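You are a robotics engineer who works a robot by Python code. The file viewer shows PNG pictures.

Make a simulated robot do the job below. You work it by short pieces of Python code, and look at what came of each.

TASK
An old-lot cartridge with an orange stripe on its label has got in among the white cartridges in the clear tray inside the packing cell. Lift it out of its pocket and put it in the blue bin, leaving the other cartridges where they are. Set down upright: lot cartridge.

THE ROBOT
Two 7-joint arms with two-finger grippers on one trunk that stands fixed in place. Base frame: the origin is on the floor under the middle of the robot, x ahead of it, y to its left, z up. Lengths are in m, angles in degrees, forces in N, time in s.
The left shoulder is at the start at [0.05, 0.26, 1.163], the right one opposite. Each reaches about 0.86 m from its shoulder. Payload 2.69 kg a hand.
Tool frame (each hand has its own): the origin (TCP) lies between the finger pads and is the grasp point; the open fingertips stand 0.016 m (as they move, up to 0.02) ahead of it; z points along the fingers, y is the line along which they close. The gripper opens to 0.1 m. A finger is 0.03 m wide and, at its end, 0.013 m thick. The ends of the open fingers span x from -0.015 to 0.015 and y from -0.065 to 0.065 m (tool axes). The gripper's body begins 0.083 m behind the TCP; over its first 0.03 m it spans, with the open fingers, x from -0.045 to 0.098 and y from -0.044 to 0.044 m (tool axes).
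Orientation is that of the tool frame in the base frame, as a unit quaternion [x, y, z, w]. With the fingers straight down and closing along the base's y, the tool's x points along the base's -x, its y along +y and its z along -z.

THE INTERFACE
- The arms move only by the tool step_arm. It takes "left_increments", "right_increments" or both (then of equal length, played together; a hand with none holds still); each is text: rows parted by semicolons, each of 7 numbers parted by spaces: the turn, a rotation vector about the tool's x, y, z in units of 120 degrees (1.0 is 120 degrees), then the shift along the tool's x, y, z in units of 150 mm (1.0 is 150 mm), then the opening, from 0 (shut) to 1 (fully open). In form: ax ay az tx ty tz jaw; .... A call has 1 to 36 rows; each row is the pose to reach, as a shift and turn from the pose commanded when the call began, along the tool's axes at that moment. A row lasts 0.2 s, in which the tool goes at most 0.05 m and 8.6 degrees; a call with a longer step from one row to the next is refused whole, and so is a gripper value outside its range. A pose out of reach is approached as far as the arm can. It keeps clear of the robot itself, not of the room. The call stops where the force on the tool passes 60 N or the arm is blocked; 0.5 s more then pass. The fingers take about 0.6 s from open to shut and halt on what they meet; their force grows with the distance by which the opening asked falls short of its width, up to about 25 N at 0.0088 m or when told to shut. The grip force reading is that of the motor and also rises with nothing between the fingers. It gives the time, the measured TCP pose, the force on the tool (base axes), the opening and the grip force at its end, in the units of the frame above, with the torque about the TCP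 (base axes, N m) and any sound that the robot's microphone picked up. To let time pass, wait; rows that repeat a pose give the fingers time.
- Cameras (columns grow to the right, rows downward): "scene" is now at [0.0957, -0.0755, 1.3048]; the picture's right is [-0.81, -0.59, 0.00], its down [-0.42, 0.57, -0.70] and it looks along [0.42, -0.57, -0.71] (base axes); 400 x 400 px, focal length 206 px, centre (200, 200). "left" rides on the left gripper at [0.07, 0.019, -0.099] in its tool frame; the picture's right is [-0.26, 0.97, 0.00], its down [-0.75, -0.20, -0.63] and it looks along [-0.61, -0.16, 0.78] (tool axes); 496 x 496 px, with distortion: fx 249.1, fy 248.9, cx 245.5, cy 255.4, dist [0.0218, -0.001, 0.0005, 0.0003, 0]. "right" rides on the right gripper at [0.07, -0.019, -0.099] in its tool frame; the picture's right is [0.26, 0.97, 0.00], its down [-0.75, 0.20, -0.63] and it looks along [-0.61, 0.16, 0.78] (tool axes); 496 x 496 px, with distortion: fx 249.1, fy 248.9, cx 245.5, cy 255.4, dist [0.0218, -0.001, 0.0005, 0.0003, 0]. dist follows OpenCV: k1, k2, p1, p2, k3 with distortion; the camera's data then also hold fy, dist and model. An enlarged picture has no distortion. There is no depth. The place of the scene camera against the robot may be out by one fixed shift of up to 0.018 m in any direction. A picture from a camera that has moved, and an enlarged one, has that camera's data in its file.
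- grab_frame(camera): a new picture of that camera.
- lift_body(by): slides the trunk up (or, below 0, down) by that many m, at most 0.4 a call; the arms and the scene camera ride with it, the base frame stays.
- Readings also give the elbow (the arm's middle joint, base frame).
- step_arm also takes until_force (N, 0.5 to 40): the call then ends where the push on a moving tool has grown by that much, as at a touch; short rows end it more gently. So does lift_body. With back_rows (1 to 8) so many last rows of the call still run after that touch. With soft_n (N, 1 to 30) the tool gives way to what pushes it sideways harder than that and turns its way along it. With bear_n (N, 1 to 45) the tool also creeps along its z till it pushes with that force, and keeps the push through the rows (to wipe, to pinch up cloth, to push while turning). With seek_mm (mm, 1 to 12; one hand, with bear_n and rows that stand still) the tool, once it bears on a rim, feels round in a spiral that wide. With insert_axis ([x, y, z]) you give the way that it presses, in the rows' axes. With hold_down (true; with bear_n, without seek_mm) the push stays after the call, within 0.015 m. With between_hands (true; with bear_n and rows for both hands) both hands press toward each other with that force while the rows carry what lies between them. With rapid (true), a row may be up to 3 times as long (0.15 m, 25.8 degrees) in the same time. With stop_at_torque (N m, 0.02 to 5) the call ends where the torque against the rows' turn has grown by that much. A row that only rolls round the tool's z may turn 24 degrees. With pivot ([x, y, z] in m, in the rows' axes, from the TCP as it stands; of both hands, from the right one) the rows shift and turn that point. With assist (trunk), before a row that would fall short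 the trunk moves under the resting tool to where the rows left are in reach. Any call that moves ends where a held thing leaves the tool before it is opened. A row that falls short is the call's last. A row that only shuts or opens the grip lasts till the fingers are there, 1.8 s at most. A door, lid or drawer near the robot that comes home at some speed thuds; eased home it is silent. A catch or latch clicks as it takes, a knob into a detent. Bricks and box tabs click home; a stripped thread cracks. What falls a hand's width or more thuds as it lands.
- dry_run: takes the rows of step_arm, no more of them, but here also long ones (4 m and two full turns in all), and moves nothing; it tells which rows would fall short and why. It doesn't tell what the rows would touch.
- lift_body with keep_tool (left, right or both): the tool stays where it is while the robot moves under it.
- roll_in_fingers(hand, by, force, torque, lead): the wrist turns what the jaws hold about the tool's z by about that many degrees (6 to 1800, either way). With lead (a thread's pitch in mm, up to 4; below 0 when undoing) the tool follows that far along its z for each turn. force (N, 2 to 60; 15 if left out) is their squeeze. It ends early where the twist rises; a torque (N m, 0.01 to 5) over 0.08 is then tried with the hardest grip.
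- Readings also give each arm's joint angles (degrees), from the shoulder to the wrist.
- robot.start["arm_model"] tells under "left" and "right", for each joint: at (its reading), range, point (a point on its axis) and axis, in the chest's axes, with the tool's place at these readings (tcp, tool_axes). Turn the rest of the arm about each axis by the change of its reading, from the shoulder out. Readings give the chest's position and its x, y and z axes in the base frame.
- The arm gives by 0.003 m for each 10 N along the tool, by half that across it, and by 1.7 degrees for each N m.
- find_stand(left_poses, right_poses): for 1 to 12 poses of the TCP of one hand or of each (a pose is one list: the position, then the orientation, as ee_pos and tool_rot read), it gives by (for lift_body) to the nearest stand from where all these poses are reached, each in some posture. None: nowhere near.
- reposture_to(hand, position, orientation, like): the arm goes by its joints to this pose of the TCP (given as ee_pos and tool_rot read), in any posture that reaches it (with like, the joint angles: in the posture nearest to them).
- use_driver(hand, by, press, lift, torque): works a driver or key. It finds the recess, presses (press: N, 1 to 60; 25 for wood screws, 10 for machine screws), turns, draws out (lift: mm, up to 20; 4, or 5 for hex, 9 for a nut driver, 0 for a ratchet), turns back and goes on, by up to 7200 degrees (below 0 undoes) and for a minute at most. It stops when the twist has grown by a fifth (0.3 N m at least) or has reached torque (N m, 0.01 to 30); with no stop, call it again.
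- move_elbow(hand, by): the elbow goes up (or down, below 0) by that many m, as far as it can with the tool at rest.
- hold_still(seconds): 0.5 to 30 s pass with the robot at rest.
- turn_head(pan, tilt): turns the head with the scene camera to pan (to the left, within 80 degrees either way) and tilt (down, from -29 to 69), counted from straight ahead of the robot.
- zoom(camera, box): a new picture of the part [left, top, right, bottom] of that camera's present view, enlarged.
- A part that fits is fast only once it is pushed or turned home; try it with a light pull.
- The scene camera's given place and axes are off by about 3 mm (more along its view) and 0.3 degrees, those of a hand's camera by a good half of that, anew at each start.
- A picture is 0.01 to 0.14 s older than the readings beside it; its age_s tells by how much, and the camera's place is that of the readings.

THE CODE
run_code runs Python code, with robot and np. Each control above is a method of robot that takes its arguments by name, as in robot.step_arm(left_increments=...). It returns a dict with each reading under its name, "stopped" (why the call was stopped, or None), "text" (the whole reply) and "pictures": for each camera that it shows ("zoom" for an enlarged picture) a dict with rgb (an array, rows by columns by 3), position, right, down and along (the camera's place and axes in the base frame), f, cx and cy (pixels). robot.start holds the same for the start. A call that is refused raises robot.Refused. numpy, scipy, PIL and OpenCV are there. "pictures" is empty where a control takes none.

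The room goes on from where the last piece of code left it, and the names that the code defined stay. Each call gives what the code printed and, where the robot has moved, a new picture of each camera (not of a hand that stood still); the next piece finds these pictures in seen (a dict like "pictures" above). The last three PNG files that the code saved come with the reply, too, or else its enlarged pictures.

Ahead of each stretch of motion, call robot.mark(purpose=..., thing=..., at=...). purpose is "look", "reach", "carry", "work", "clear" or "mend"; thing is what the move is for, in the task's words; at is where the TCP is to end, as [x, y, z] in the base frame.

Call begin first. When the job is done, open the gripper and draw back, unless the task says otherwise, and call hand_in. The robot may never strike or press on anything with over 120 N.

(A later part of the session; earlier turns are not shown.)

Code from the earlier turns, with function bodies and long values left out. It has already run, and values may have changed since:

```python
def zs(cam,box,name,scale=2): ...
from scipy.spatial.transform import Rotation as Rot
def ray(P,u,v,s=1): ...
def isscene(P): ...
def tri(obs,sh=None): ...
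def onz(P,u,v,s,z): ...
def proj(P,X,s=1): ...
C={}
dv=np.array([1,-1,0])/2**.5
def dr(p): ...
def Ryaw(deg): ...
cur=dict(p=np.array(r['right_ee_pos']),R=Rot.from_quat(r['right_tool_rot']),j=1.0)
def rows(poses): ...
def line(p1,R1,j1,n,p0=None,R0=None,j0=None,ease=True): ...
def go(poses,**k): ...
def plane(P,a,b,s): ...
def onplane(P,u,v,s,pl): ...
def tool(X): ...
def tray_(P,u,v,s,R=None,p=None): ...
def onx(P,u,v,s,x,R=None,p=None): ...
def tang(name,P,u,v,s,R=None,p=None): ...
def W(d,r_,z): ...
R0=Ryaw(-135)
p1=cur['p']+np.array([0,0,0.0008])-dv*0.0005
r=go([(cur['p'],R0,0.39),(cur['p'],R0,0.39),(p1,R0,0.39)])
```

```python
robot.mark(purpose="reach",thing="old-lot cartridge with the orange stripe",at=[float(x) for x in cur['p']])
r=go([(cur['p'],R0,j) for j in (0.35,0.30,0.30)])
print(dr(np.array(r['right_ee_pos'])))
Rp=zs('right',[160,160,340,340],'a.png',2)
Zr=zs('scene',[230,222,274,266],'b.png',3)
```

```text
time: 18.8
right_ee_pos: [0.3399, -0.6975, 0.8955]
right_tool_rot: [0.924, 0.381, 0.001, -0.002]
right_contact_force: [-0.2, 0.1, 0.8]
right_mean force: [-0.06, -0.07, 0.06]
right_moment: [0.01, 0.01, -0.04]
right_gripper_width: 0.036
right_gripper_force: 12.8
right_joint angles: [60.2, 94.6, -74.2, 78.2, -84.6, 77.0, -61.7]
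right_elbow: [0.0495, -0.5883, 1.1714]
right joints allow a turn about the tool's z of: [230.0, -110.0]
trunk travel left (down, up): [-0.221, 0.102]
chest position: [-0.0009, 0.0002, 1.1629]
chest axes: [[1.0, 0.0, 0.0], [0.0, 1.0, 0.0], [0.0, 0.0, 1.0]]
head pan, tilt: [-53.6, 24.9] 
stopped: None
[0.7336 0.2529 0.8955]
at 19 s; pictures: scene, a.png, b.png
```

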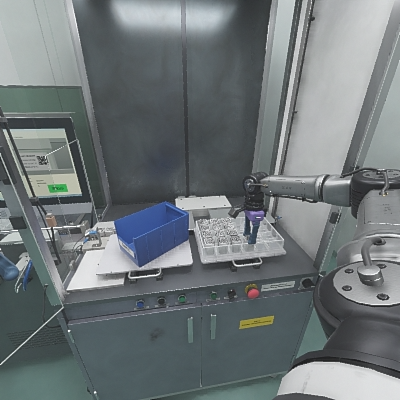

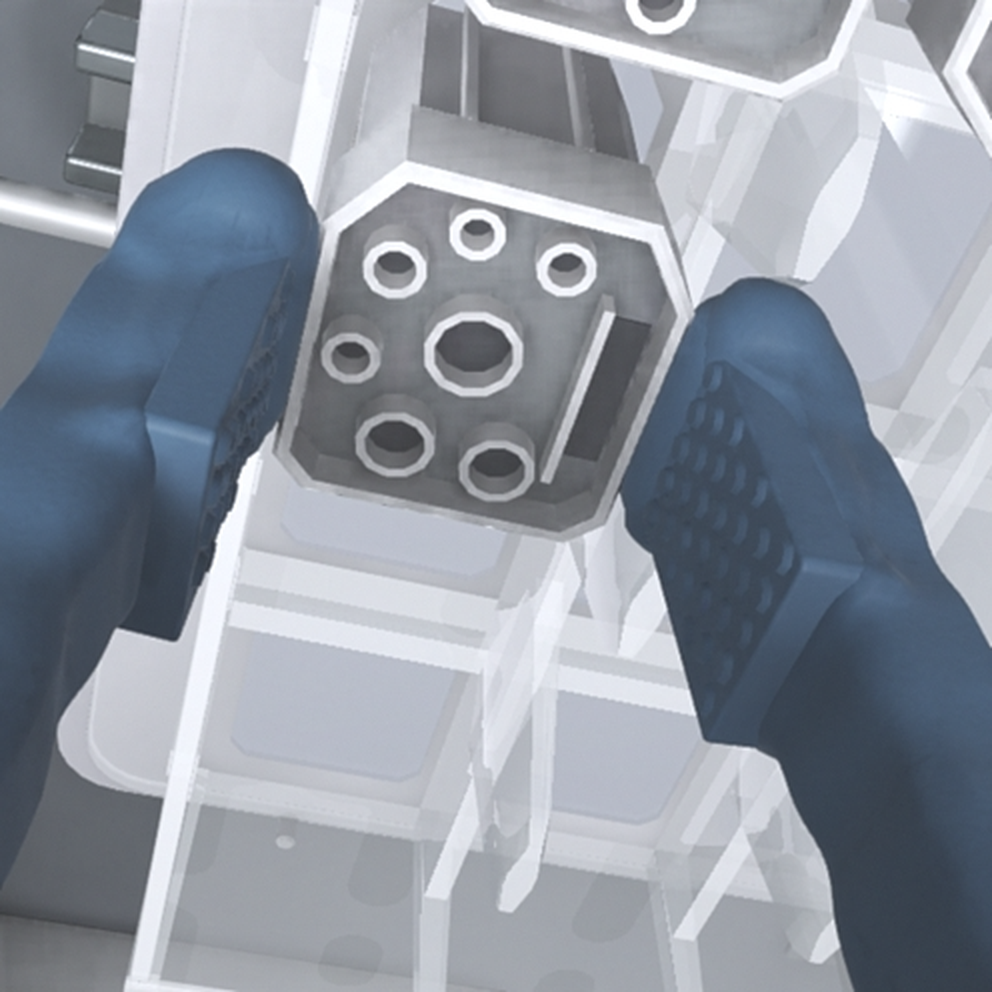

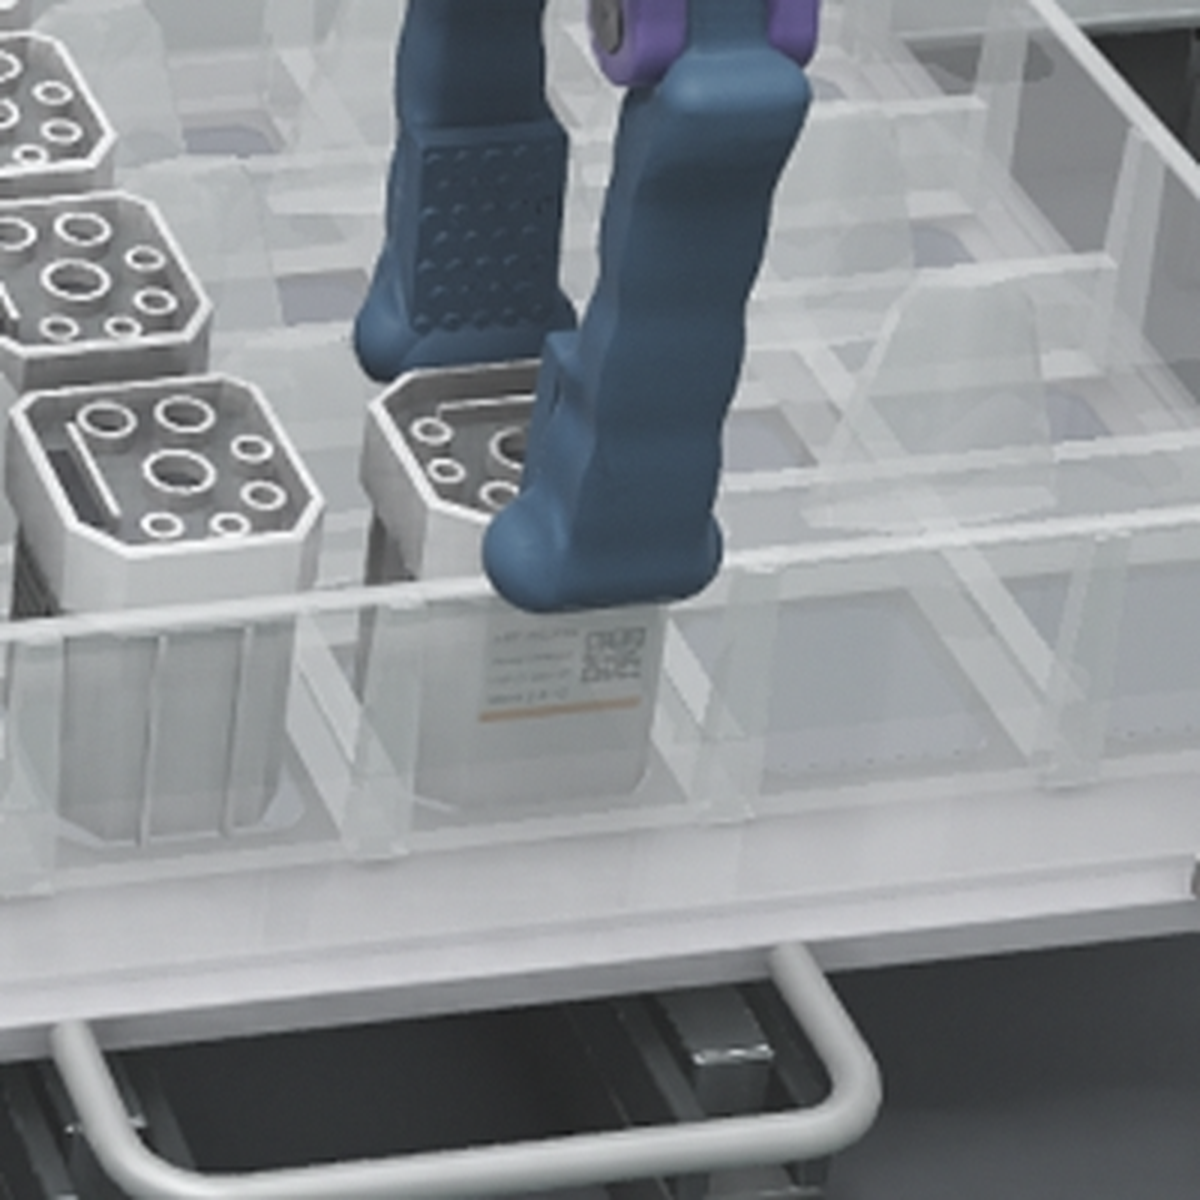

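```python
pg=cur['p'].copy()
p1=pg+dv*0.0015+np.array([0,0,0.03])
robot.mark(purpose="carry",thing="old-lot cartridge with the orange stripe",at=[float(x) for x in p1])
r=go(line(p1,R0,0.30,6))
Rq=zs('right',[160,160,340,340],'a.png',2)
Zs=zs('scene',[230,218,274,262],'b.png',2)
```

```text
time: 20.3
right_ee_pos: [0.3402, -0.6995, 0.9246]
right_tool_rot: [0.924, 0.381, 0.001, -0.002]
right_contact_force: [0.0, 0.2, -1.0]
right_moment: [-0.02, -0.01, 0.01]
right_gripper_width: 0.036
right_gripper_force: 12.7
right_joint angles: [61.8, 95.5, -70.9, 78.7, -85.4, 81.9, -61.6]
right_elbow: [0.0429, -0.5893, 1.1766]
right joints allow a turn about the tool's z of: [230.0, -110.0]
trunk travel left (down, up): [-0.221, 0.102]
chest position: [-0.0009, 0.0002, 1.1629]
chest axes: [[1.0, 0.0, 0.0], [0.0, 1.0, 0.0], [0.0, 0.0, 1.0]]
head pan, tilt: [-53.6, 24.9] 
stopped: None
at 20 s; pictures: scene, right, a.png, b.png
```

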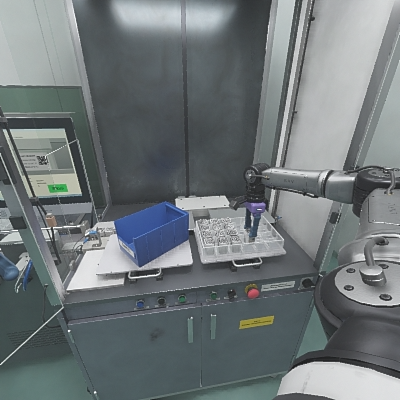

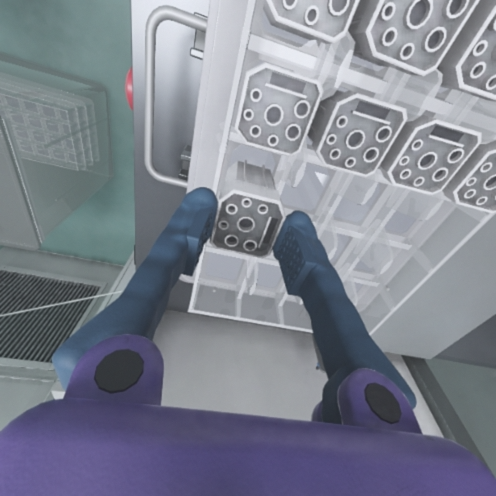

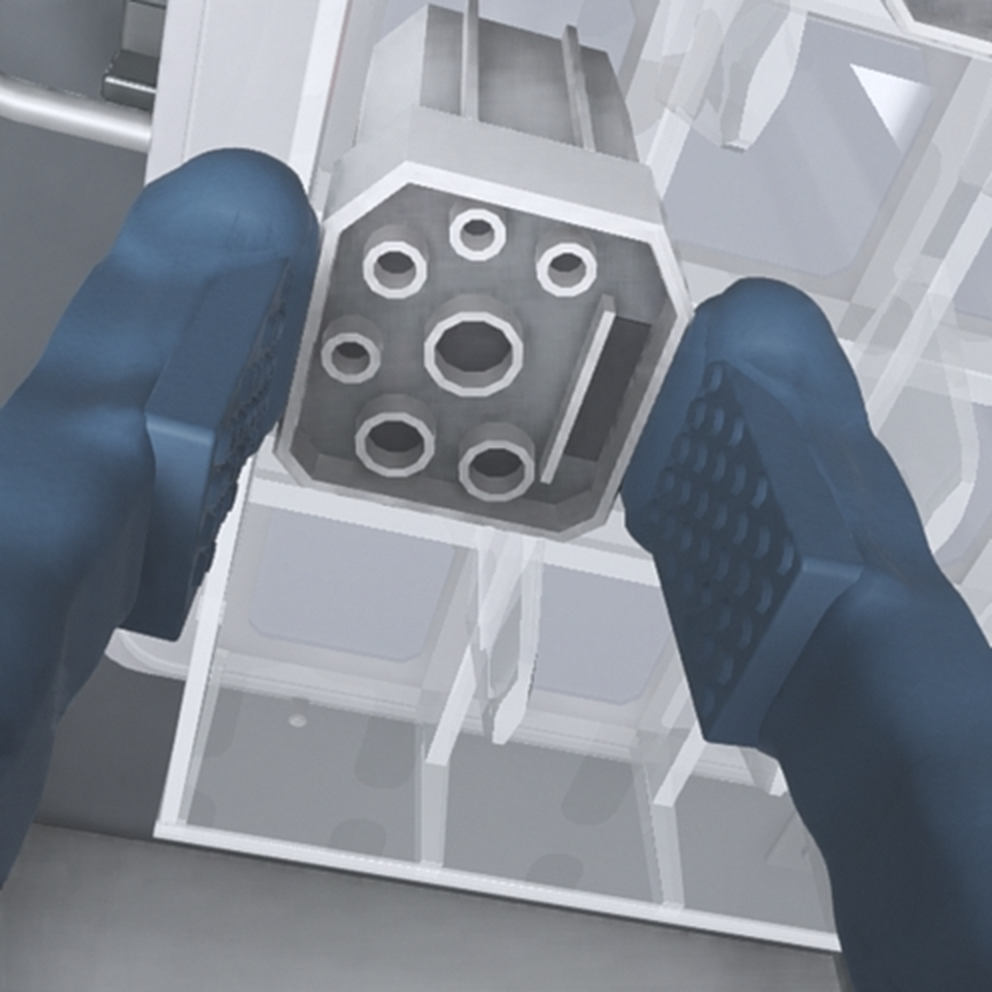

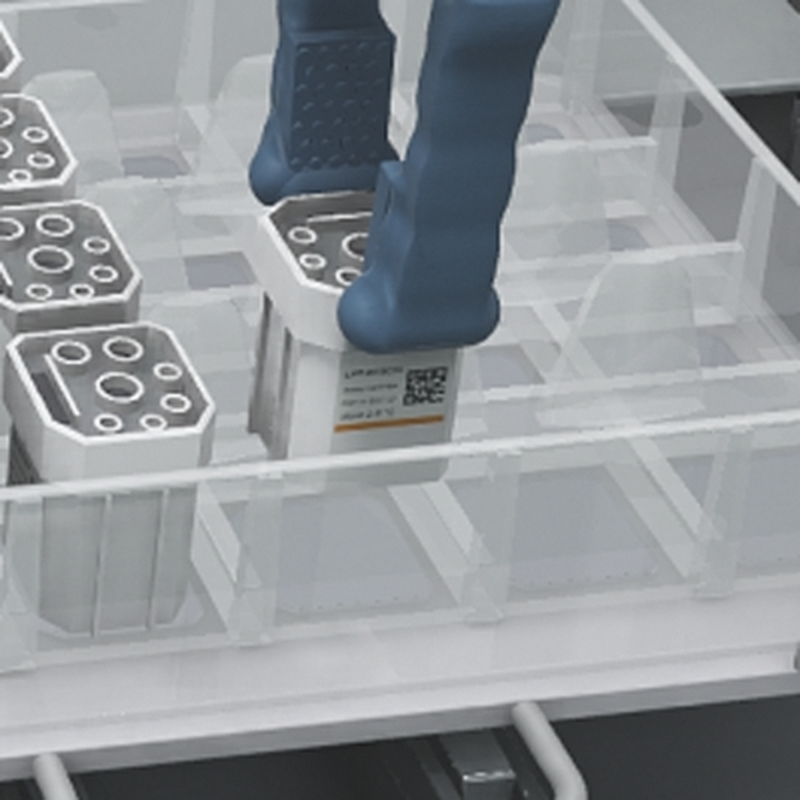

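```python
def bez(pts,R1,j,n,rot0=0.0):
    from math import comb
    pts=np.array(pts);m=len(pts)-1
    T=np.linspace(0,1,400)
    B=sum(comb(m,k)*((1-T)**(m-k)*T**k)[:,None]*pts[k] for k in range(m+1))
    L=np.r_[0,np.cumsum(np.linalg.norm(np.diff(B,axis=0),axis=1))];L/=L[-1]
    w=(cur['R'].inv()*R1).as_rotvec();o=[]
    for i in range(1,n+1):
        s=i/n;s=s*s*(3-2*s)
        q=max(0,(s-rot0)/(1-rot0))
        o.append((np.array([np.interp(s,L,B[:,k]) for k in range(3)]),cur['R']*Rot.from_rotvec(w*q),j))
    return o
p0=cur['p'];pb=np.array([0.651,-0.487,1.04]);R1=Ryaw(-100)
path=bez([p0,[p0[0],p0[1],1.06],[p0[0]+.03,p0[1]+.02,1.07],[0.60,-0.52,1.07],pb],R1,0.30,22,0.15)
for p,_,_ in path: print(p)
d_=robot.dry_run(right_increments=rows(path+[([0.651,-0.487,0.89],R1,.3)]));print(d_['text'])
if 'every row' in d_['text']:
    robot.mark(purpose="carry",thing="old-lot cartridge to the blue bin",at=[0.651,-0.487,0.896])
    r=go(path)
    Rr=zs('right',[160,160,340,340],'a.png',2)
    Zt=zs('scene',[100,170,210,280],'b.png',3)
```

```text
[ 0.3388 -0.6987  0.9277]
[ 0.3389 -0.6986  0.9357]
[ 0.3392 -0.6984  0.9485]
[ 0.3404 -0.6976  0.9653]
[ 0.3436 -0.6954  0.9856]
[ 0.3511 -0.6904  1.0075]
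[ 0.3652 -0.6807  1.0273]
[ 0.3854 -0.667   1.0417]
[ 0.409  -0.6509  1.0509]
[ 0.4343 -0.6337  1.0565]
[ 0.4603 -0.616   1.0596]
[ 0.4864 -0.5982  1.0611]
[ 0.5121 -0.5807  1.0613]
[ 0.5369 -0.5638  1.0605]
[ 0.5604 -0.5478  1.059 ]
[ 0.5821 -0.5331  1.0568]
[ 0.6017 -0.5199  1.054 ]
[ 0.6186 -0.5085  1.0509]
[ 0.6324 -0.4993  1.0474]
[ 0.6426 -0.4925  1.044 ]
[ 0.6489 -0.4884  1.0412]
[ 0.651 -0.487  1.04 ]
every row is in reach
time: 25.2
right_ee_pos: [0.6534, -0.4888, 1.0395]
right_tool_rot: [0.766, 0.643, 0.0, -0.002]
right_contact_force: [0.0, 0.5, -0.2]
right_moment: [0.02, -0.01, 0.0]
right_gripper_width: 0.036
right_gripper_force: 13.1
right_joint angles: [95.4, 25.6, -65.6, 11.2, -115.4, 100.0, -95.6]
right_elbow: [0.352, -0.387, 1.1962]
right joints allow a turn about the tool's z of: [270.0, -70.0]
trunk travel left (down, up): [-0.221, 0.102]
chest position: [-0.0006, -0.0003, 1.1614]
chest axes: [[1.0, 0.0, 0.0], [0.0, 1.0, 0.0001], [0.0, -0.0001, 1.0]]
head pan, tilt: [-53.6, 24.9] 
stopped: None
at 25 s; pictures: scene, right, a.png, b.png
```

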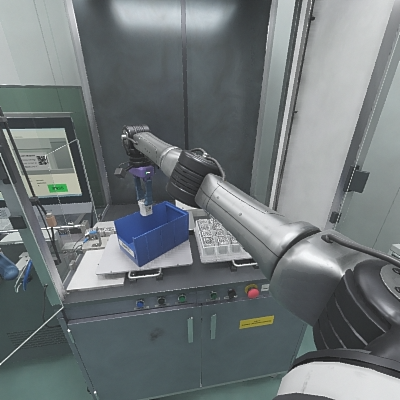

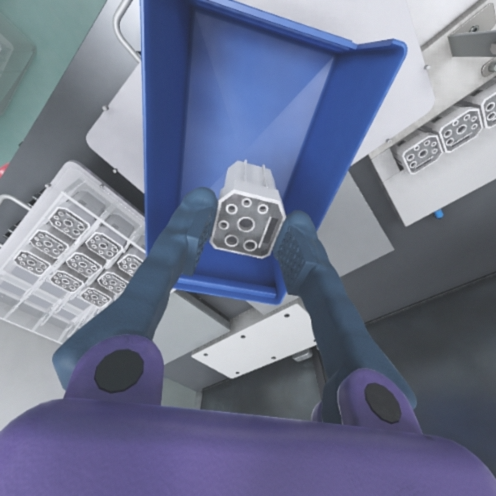

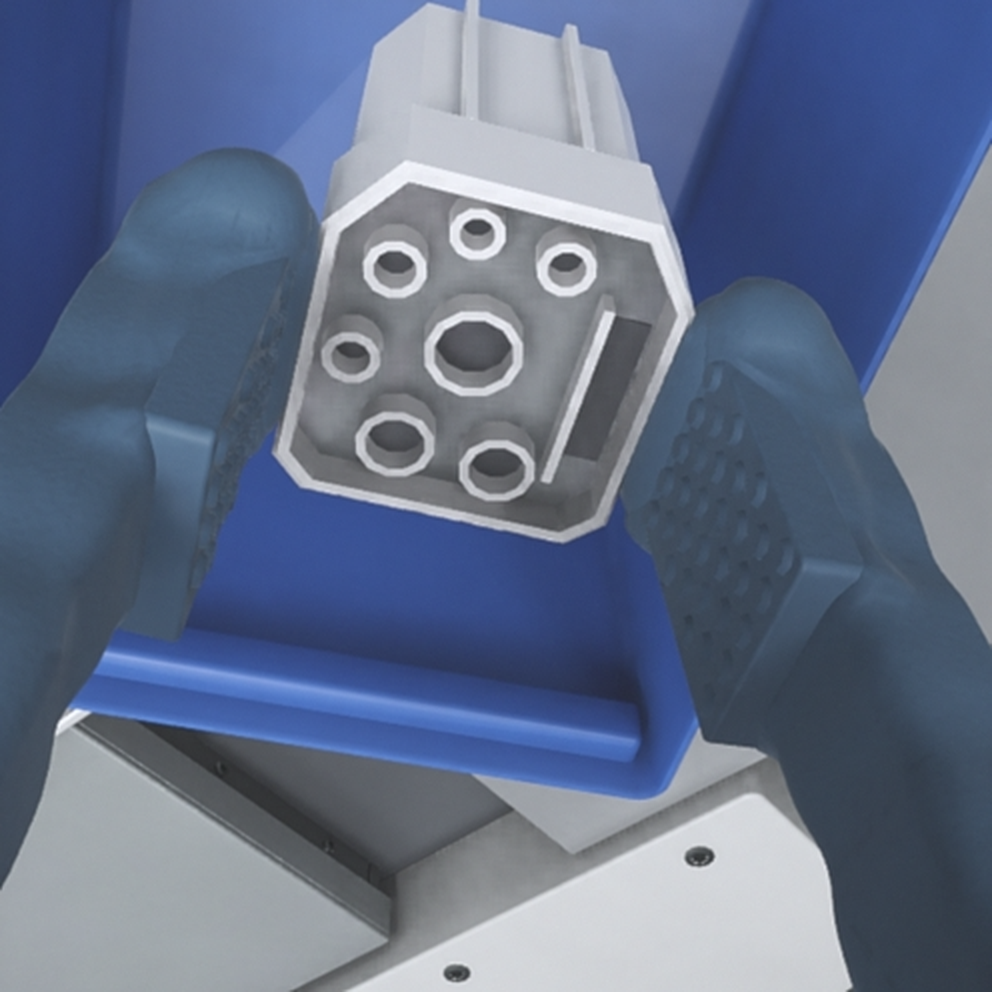

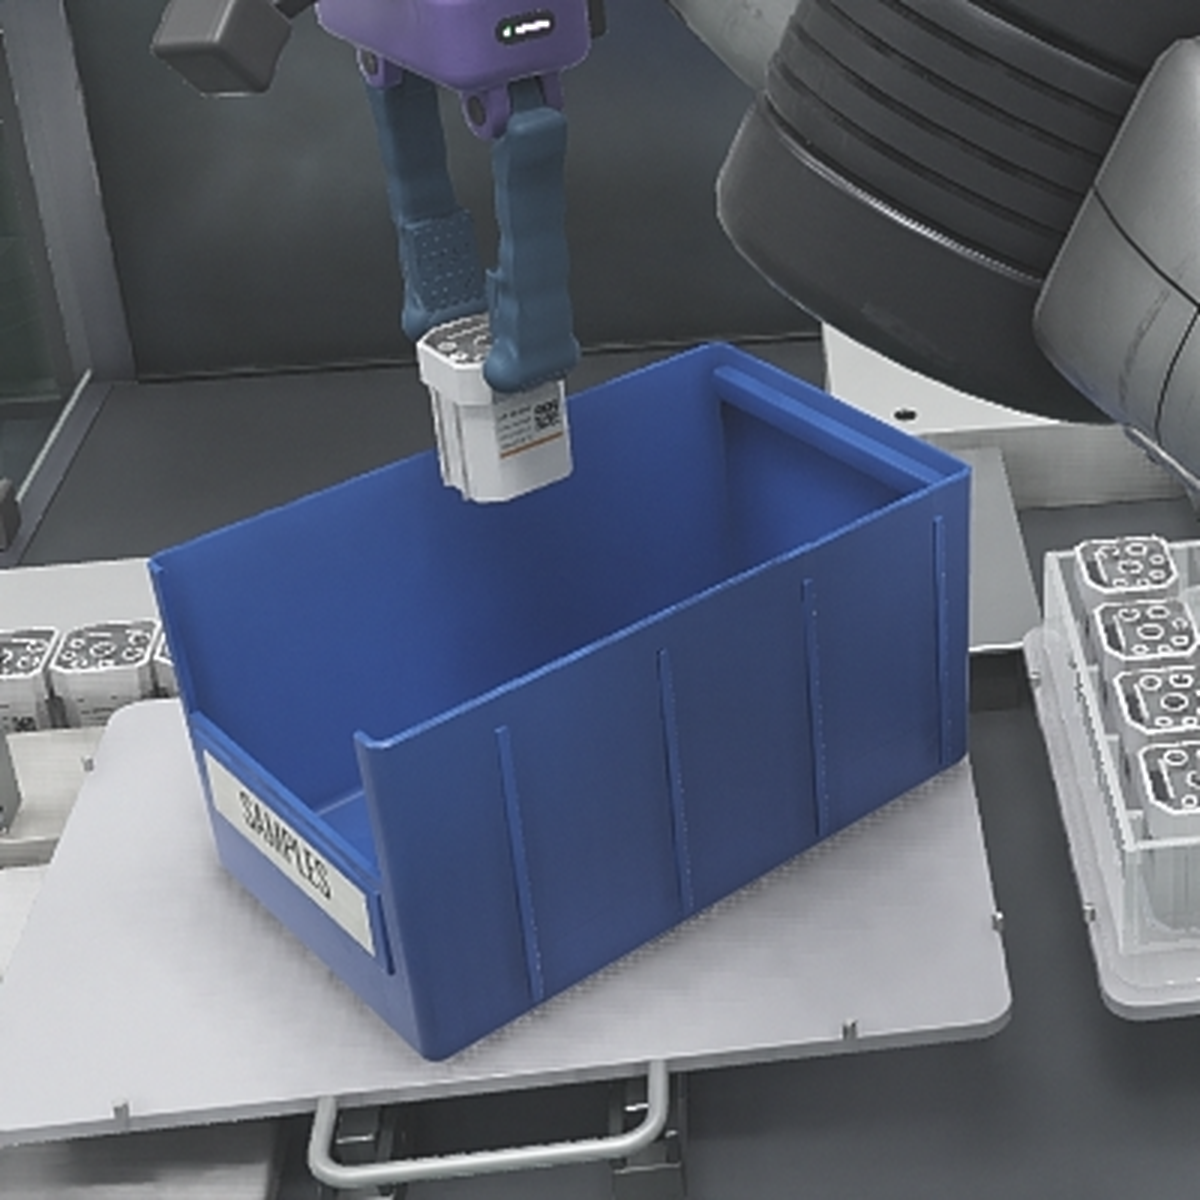

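```python
print(onz(seen['right'],194,8,1,0.833),onz(seen['right'],334,55,1,0.833),tri([(Zt,150,560,3),(seen['right'],404,42,1)])[0])
robot.mark(purpose="carry",thing="old-lot cartridge to the blue bin",at=[0.649,-0.487,0.895])
r=go(line([0.649,-0.487,0.908],R1,0.30,9))
if not r['stopped']:
    r=go([(np.array([0.649,-0.487,z]),R1,0.30) for z in np.arange(0.906,0.8875,-0.0015)],until_force=2.0)
Rs=zs('right',[160,160,340,340],'a.png',2)
Zu=zs('scene',[100,170,210,280],'b.png',2)
```

```text
[ 0.5995 -0.3928  0.833 ] [ 0.7305 -0.4128  0.833 ] [ 0.7347 -0.4053  0.9563]
time: 27.3
right_ee_pos: [0.6493, -0.4886, 0.9066]
right_tool_rot: [0.766, 0.643, 0.0, -0.002]
right_contact_force: [-0.5, -0.1, -0.4]
right_moment: [0.01, 0.03, -0.03]
right_gripper_width: 0.036
right_gripper_force: 13.2
right_joint angles: [80.1, 31.1, -64.5, 23.0, -111.9, 90.1, -90.0]
right_elbow: [0.3387, -0.4146, 1.1187]
right joints allow a turn about the tool's z of: [260.0, -80.0]
trunk travel left (down, up): [-0.221, 0.102]
chest position: [-0.0006, -0.0003, 1.1614]
chest axes: [[1.0, 0.0, 0.0], [0.0, 1.0, 0.0001], [0.0, -0.0001, 1.0]]
head pan, tilt: [-53.6, 24.9] 
stopped: None
time: 29.8
right_ee_pos: [0.6501, -0.489, 0.8959]
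right_tool_rot: [0.766, 0.643, 0.0, -0.002]
right_contact_force: [0.1, 0.4, 0.0]
right_moment: [0.01, 0.02, 0.02]
right_gripper_width: 0.036
right_gripper_force: 13.2
right_joint angles: [79.4, 30.4, -64.6, 21.8, -111.8, 88.9, -90.5]
right_elbow: [0.3404, -0.4105, 1.1183]
right joints allow a turn about the tool's z of: [260.0, -80.0]
trunk travel left (down, up): [-0.22, 0.103]
chest position: [-0.0007, -0.0001, 1.1613]
chest axes: [[1.0, 0.0, 0.0001], [0.0, 1.0, -0.0001], [-0.0001, 0.0001, 1.0]]
head pan, tilt: [-53.6, 24.9]
stopped in row 10 (right hand): the force on the tool changed by as much as was asked; the commanded pose now lies on the row's line, as far along as the tool got 
stopped: stopped in row 10 (right hand): the force on the tool changed by as much as was asked; the commanded pose now lies on the row's line, as far along as the tool got
at 30 s; pictures: scene, right, a.png, b.png
```

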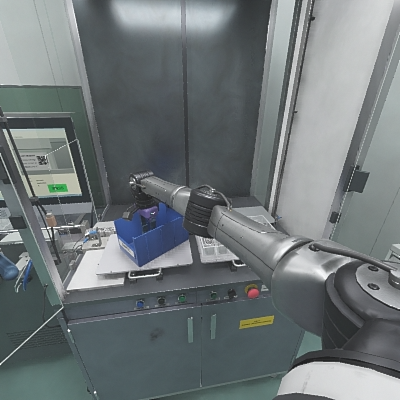

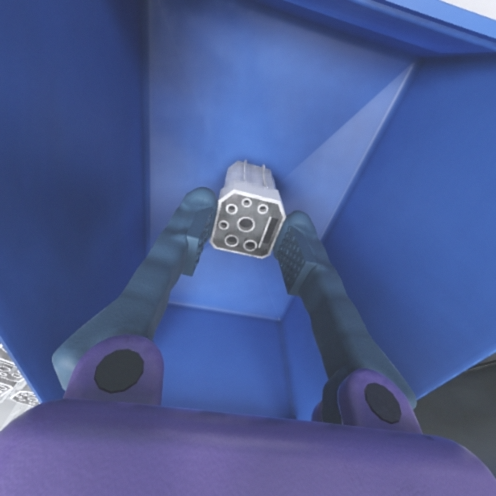

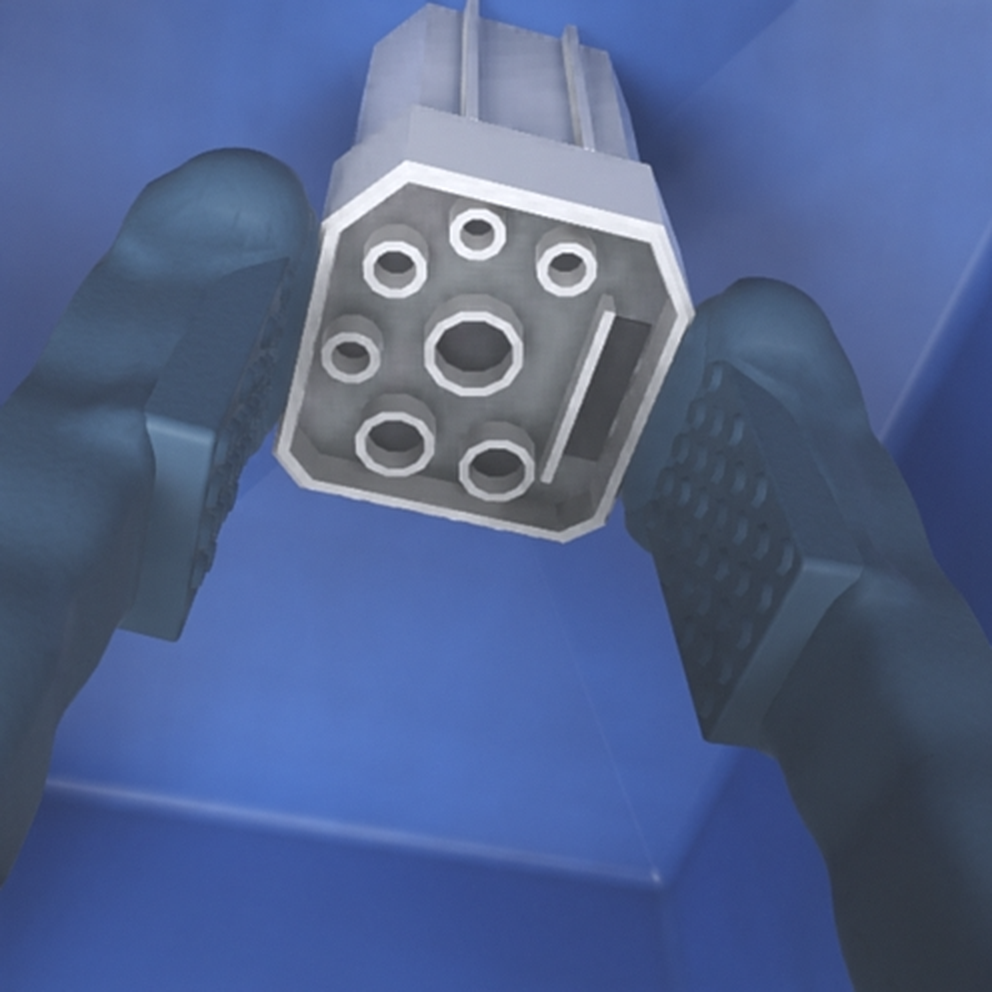

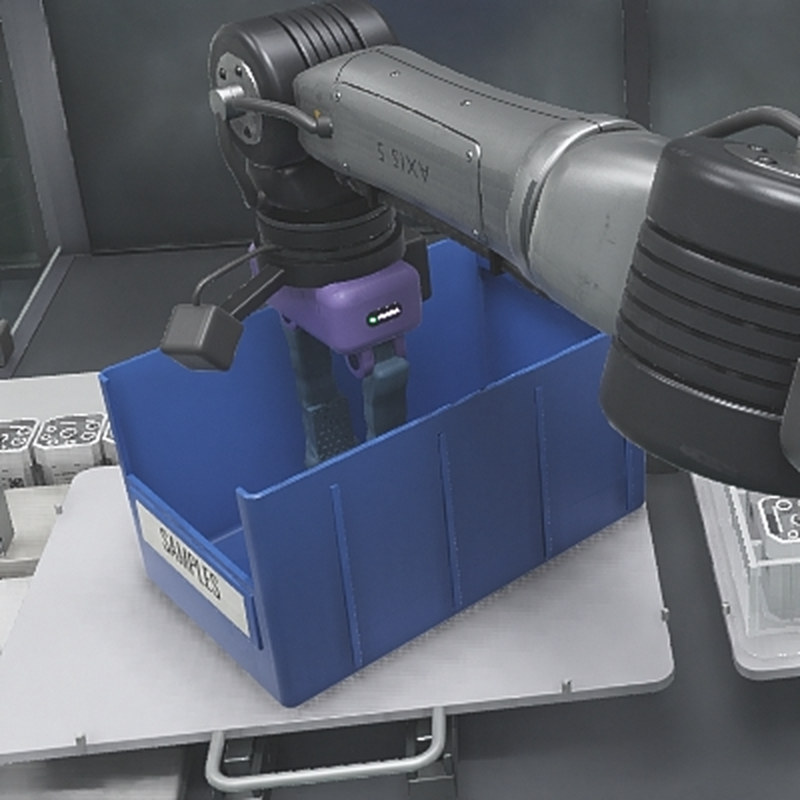

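```python
print(onz(seen['right'],415,62,1,0.833))
cur['R']=R1
p0=cur['p'].copy();p1=np.array([p0[0]-0.004,p0[1],1.01])
robot.mark(purpose="clear",thing="old-lot cartridge in the blue bin",at=[float(x) for x in p1])
r=go([(p0,R1,0.38),(p0,R1,0.48),(p0,R1,0.58)]+line(p1,R1,0.7,7,j0=0.58))
Rt=zs('right',[160,70,340,250],'a.png',2)
```

```text
[ 0.7323 -0.4123  0.833 ]
time: 32.9
right_ee_pos: [0.6471, -0.4873, 1.0103]
right_tool_rot: [0.766, 0.643, 0.001, -0.001]
right_contact_force: [-0.3, -0.7, 0.5]
right_moment: [-0.02, 0.02, -0.03]
right_gripper_width: 0.0709
right_gripper_force: 0.0
right_joint angles: [89.2, 33.2, -65.7, 27.3, -111.7, 100.1, -88.1]
right_elbow: [0.3365, -0.4223, 1.1656]
right joints allow a turn about the tool's z of: [260.0, -80.0]
trunk travel left (down, up): [-0.22, 0.103]
chest position: [-0.0006, -0.0001, 1.1614]
chest axes: [[1.0, 0.0, 0.0], [0.0, 1.0, -0.0001], [0.0, 0.0001, 1.0]]
head pan, tilt: [-53.6, 24.9] 
stopped: None
at 33 s; pictures: scene, right, a.png
```

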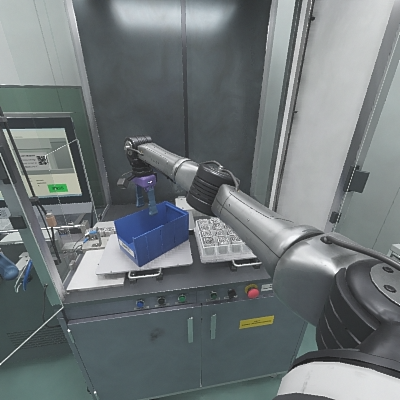

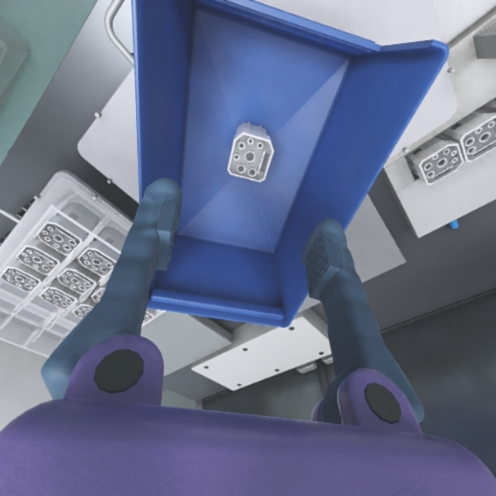

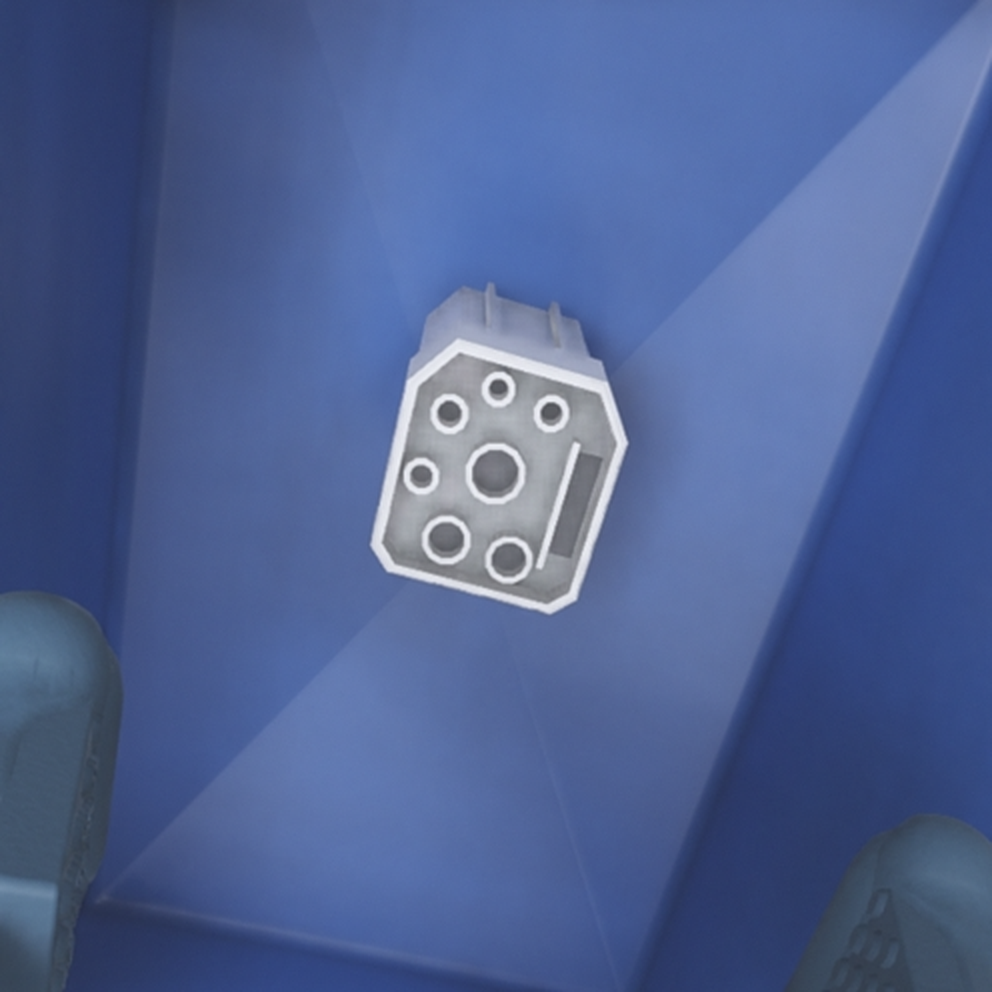

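```python
pe=[0.41,-0.42,1.06]
path=line(pe,R1,1.0,10)
d_=robot.dry_run(right_increments=rows(path));print(d_['text'])
if 'every row' in d_['text']:
    robot.mark(purpose="clear",thing="packing cell",at=pe)
    r=go(path)
    Zv=zs('scene',[190,195,290,295],'a.png',3)
    for k,X in C.items(): print(k,proj(Zv,X,3))
```

```text
every row is in reach
time: 35.4
right_ee_pos: [0.4115, -0.4187, 1.0602]
right_tool_rot: [0.767, 0.642, 0.0, 0.001]
right_contact_force: [0.3, 0.3, 0.2]
right_moment: [0.0, 0.01, 0.01]
right_gripper_width: 0.0997
right_gripper_force: 0.0
right_joint angles: [79.2, 74.5, -59.1, 109.6, -85.7, 110.3, -44.7]
right_elbow: [0.1551, -0.5742, 1.1573]
right joints allow a turn about the tool's z of: [210.0, -120.0]
trunk travel left (down, up): [-0.22, 0.103]
chest position: [-0.0006, -0.0002, 1.1619]
chest axes: [[1.0, 0.0, 0.0], [0.0, 1.0, 0.0], [0.0, 0.0, 1.0]]
head pan, tilt: [-53.6, 24.9] 
stopped: None
c11 [241.5864 559.3971]
c21 [402.0955 547.9534]
c31 [560.0853 531.804 ]
c12 [212.1208 474.4672]
c22 [366.4564 461.4137]
c32 [515.0071 448.4051]
c13 [186.8322 397.7856]
c23 [333.6031 385.9051]
c33 [475.5746 374.0622]
c14 [163.7864 325.3222]
c24 [305.7869 315.4578]
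c34 [441.3948 305.6198]
at 35 s; pictures: scene, right, a.png
```

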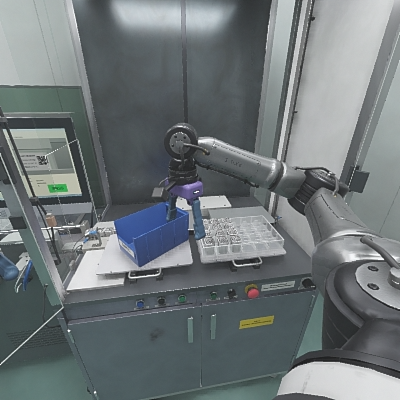

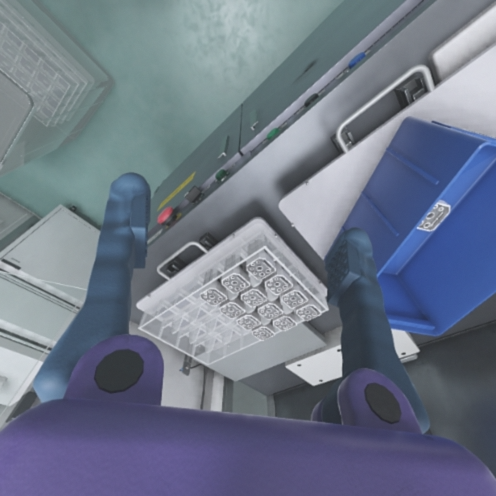

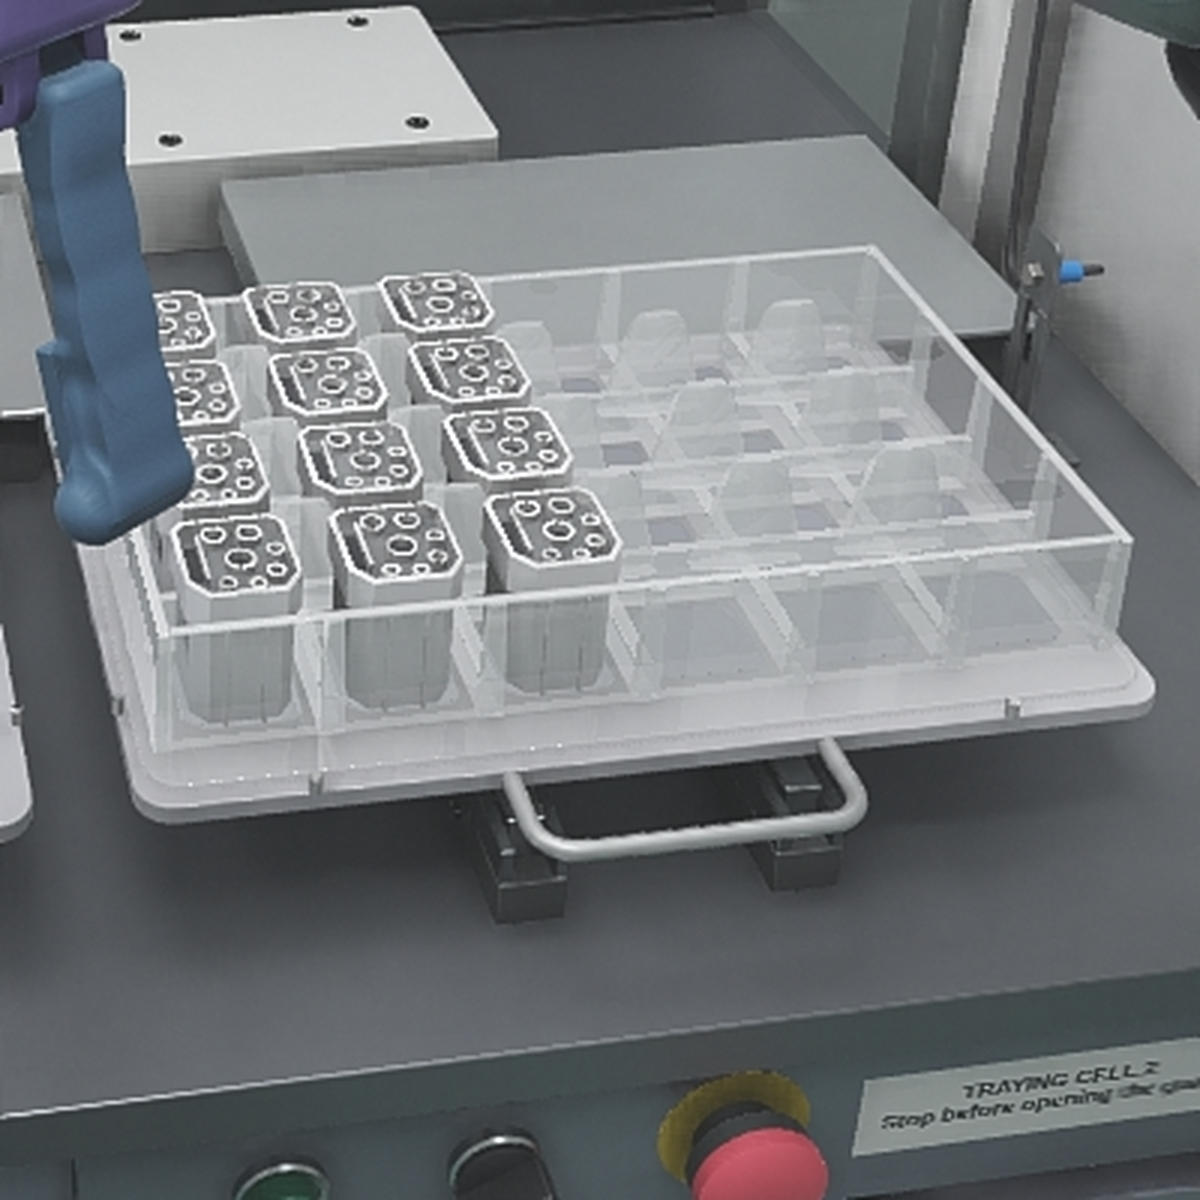

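Request:
hand_in()

```text
Handed in.
```

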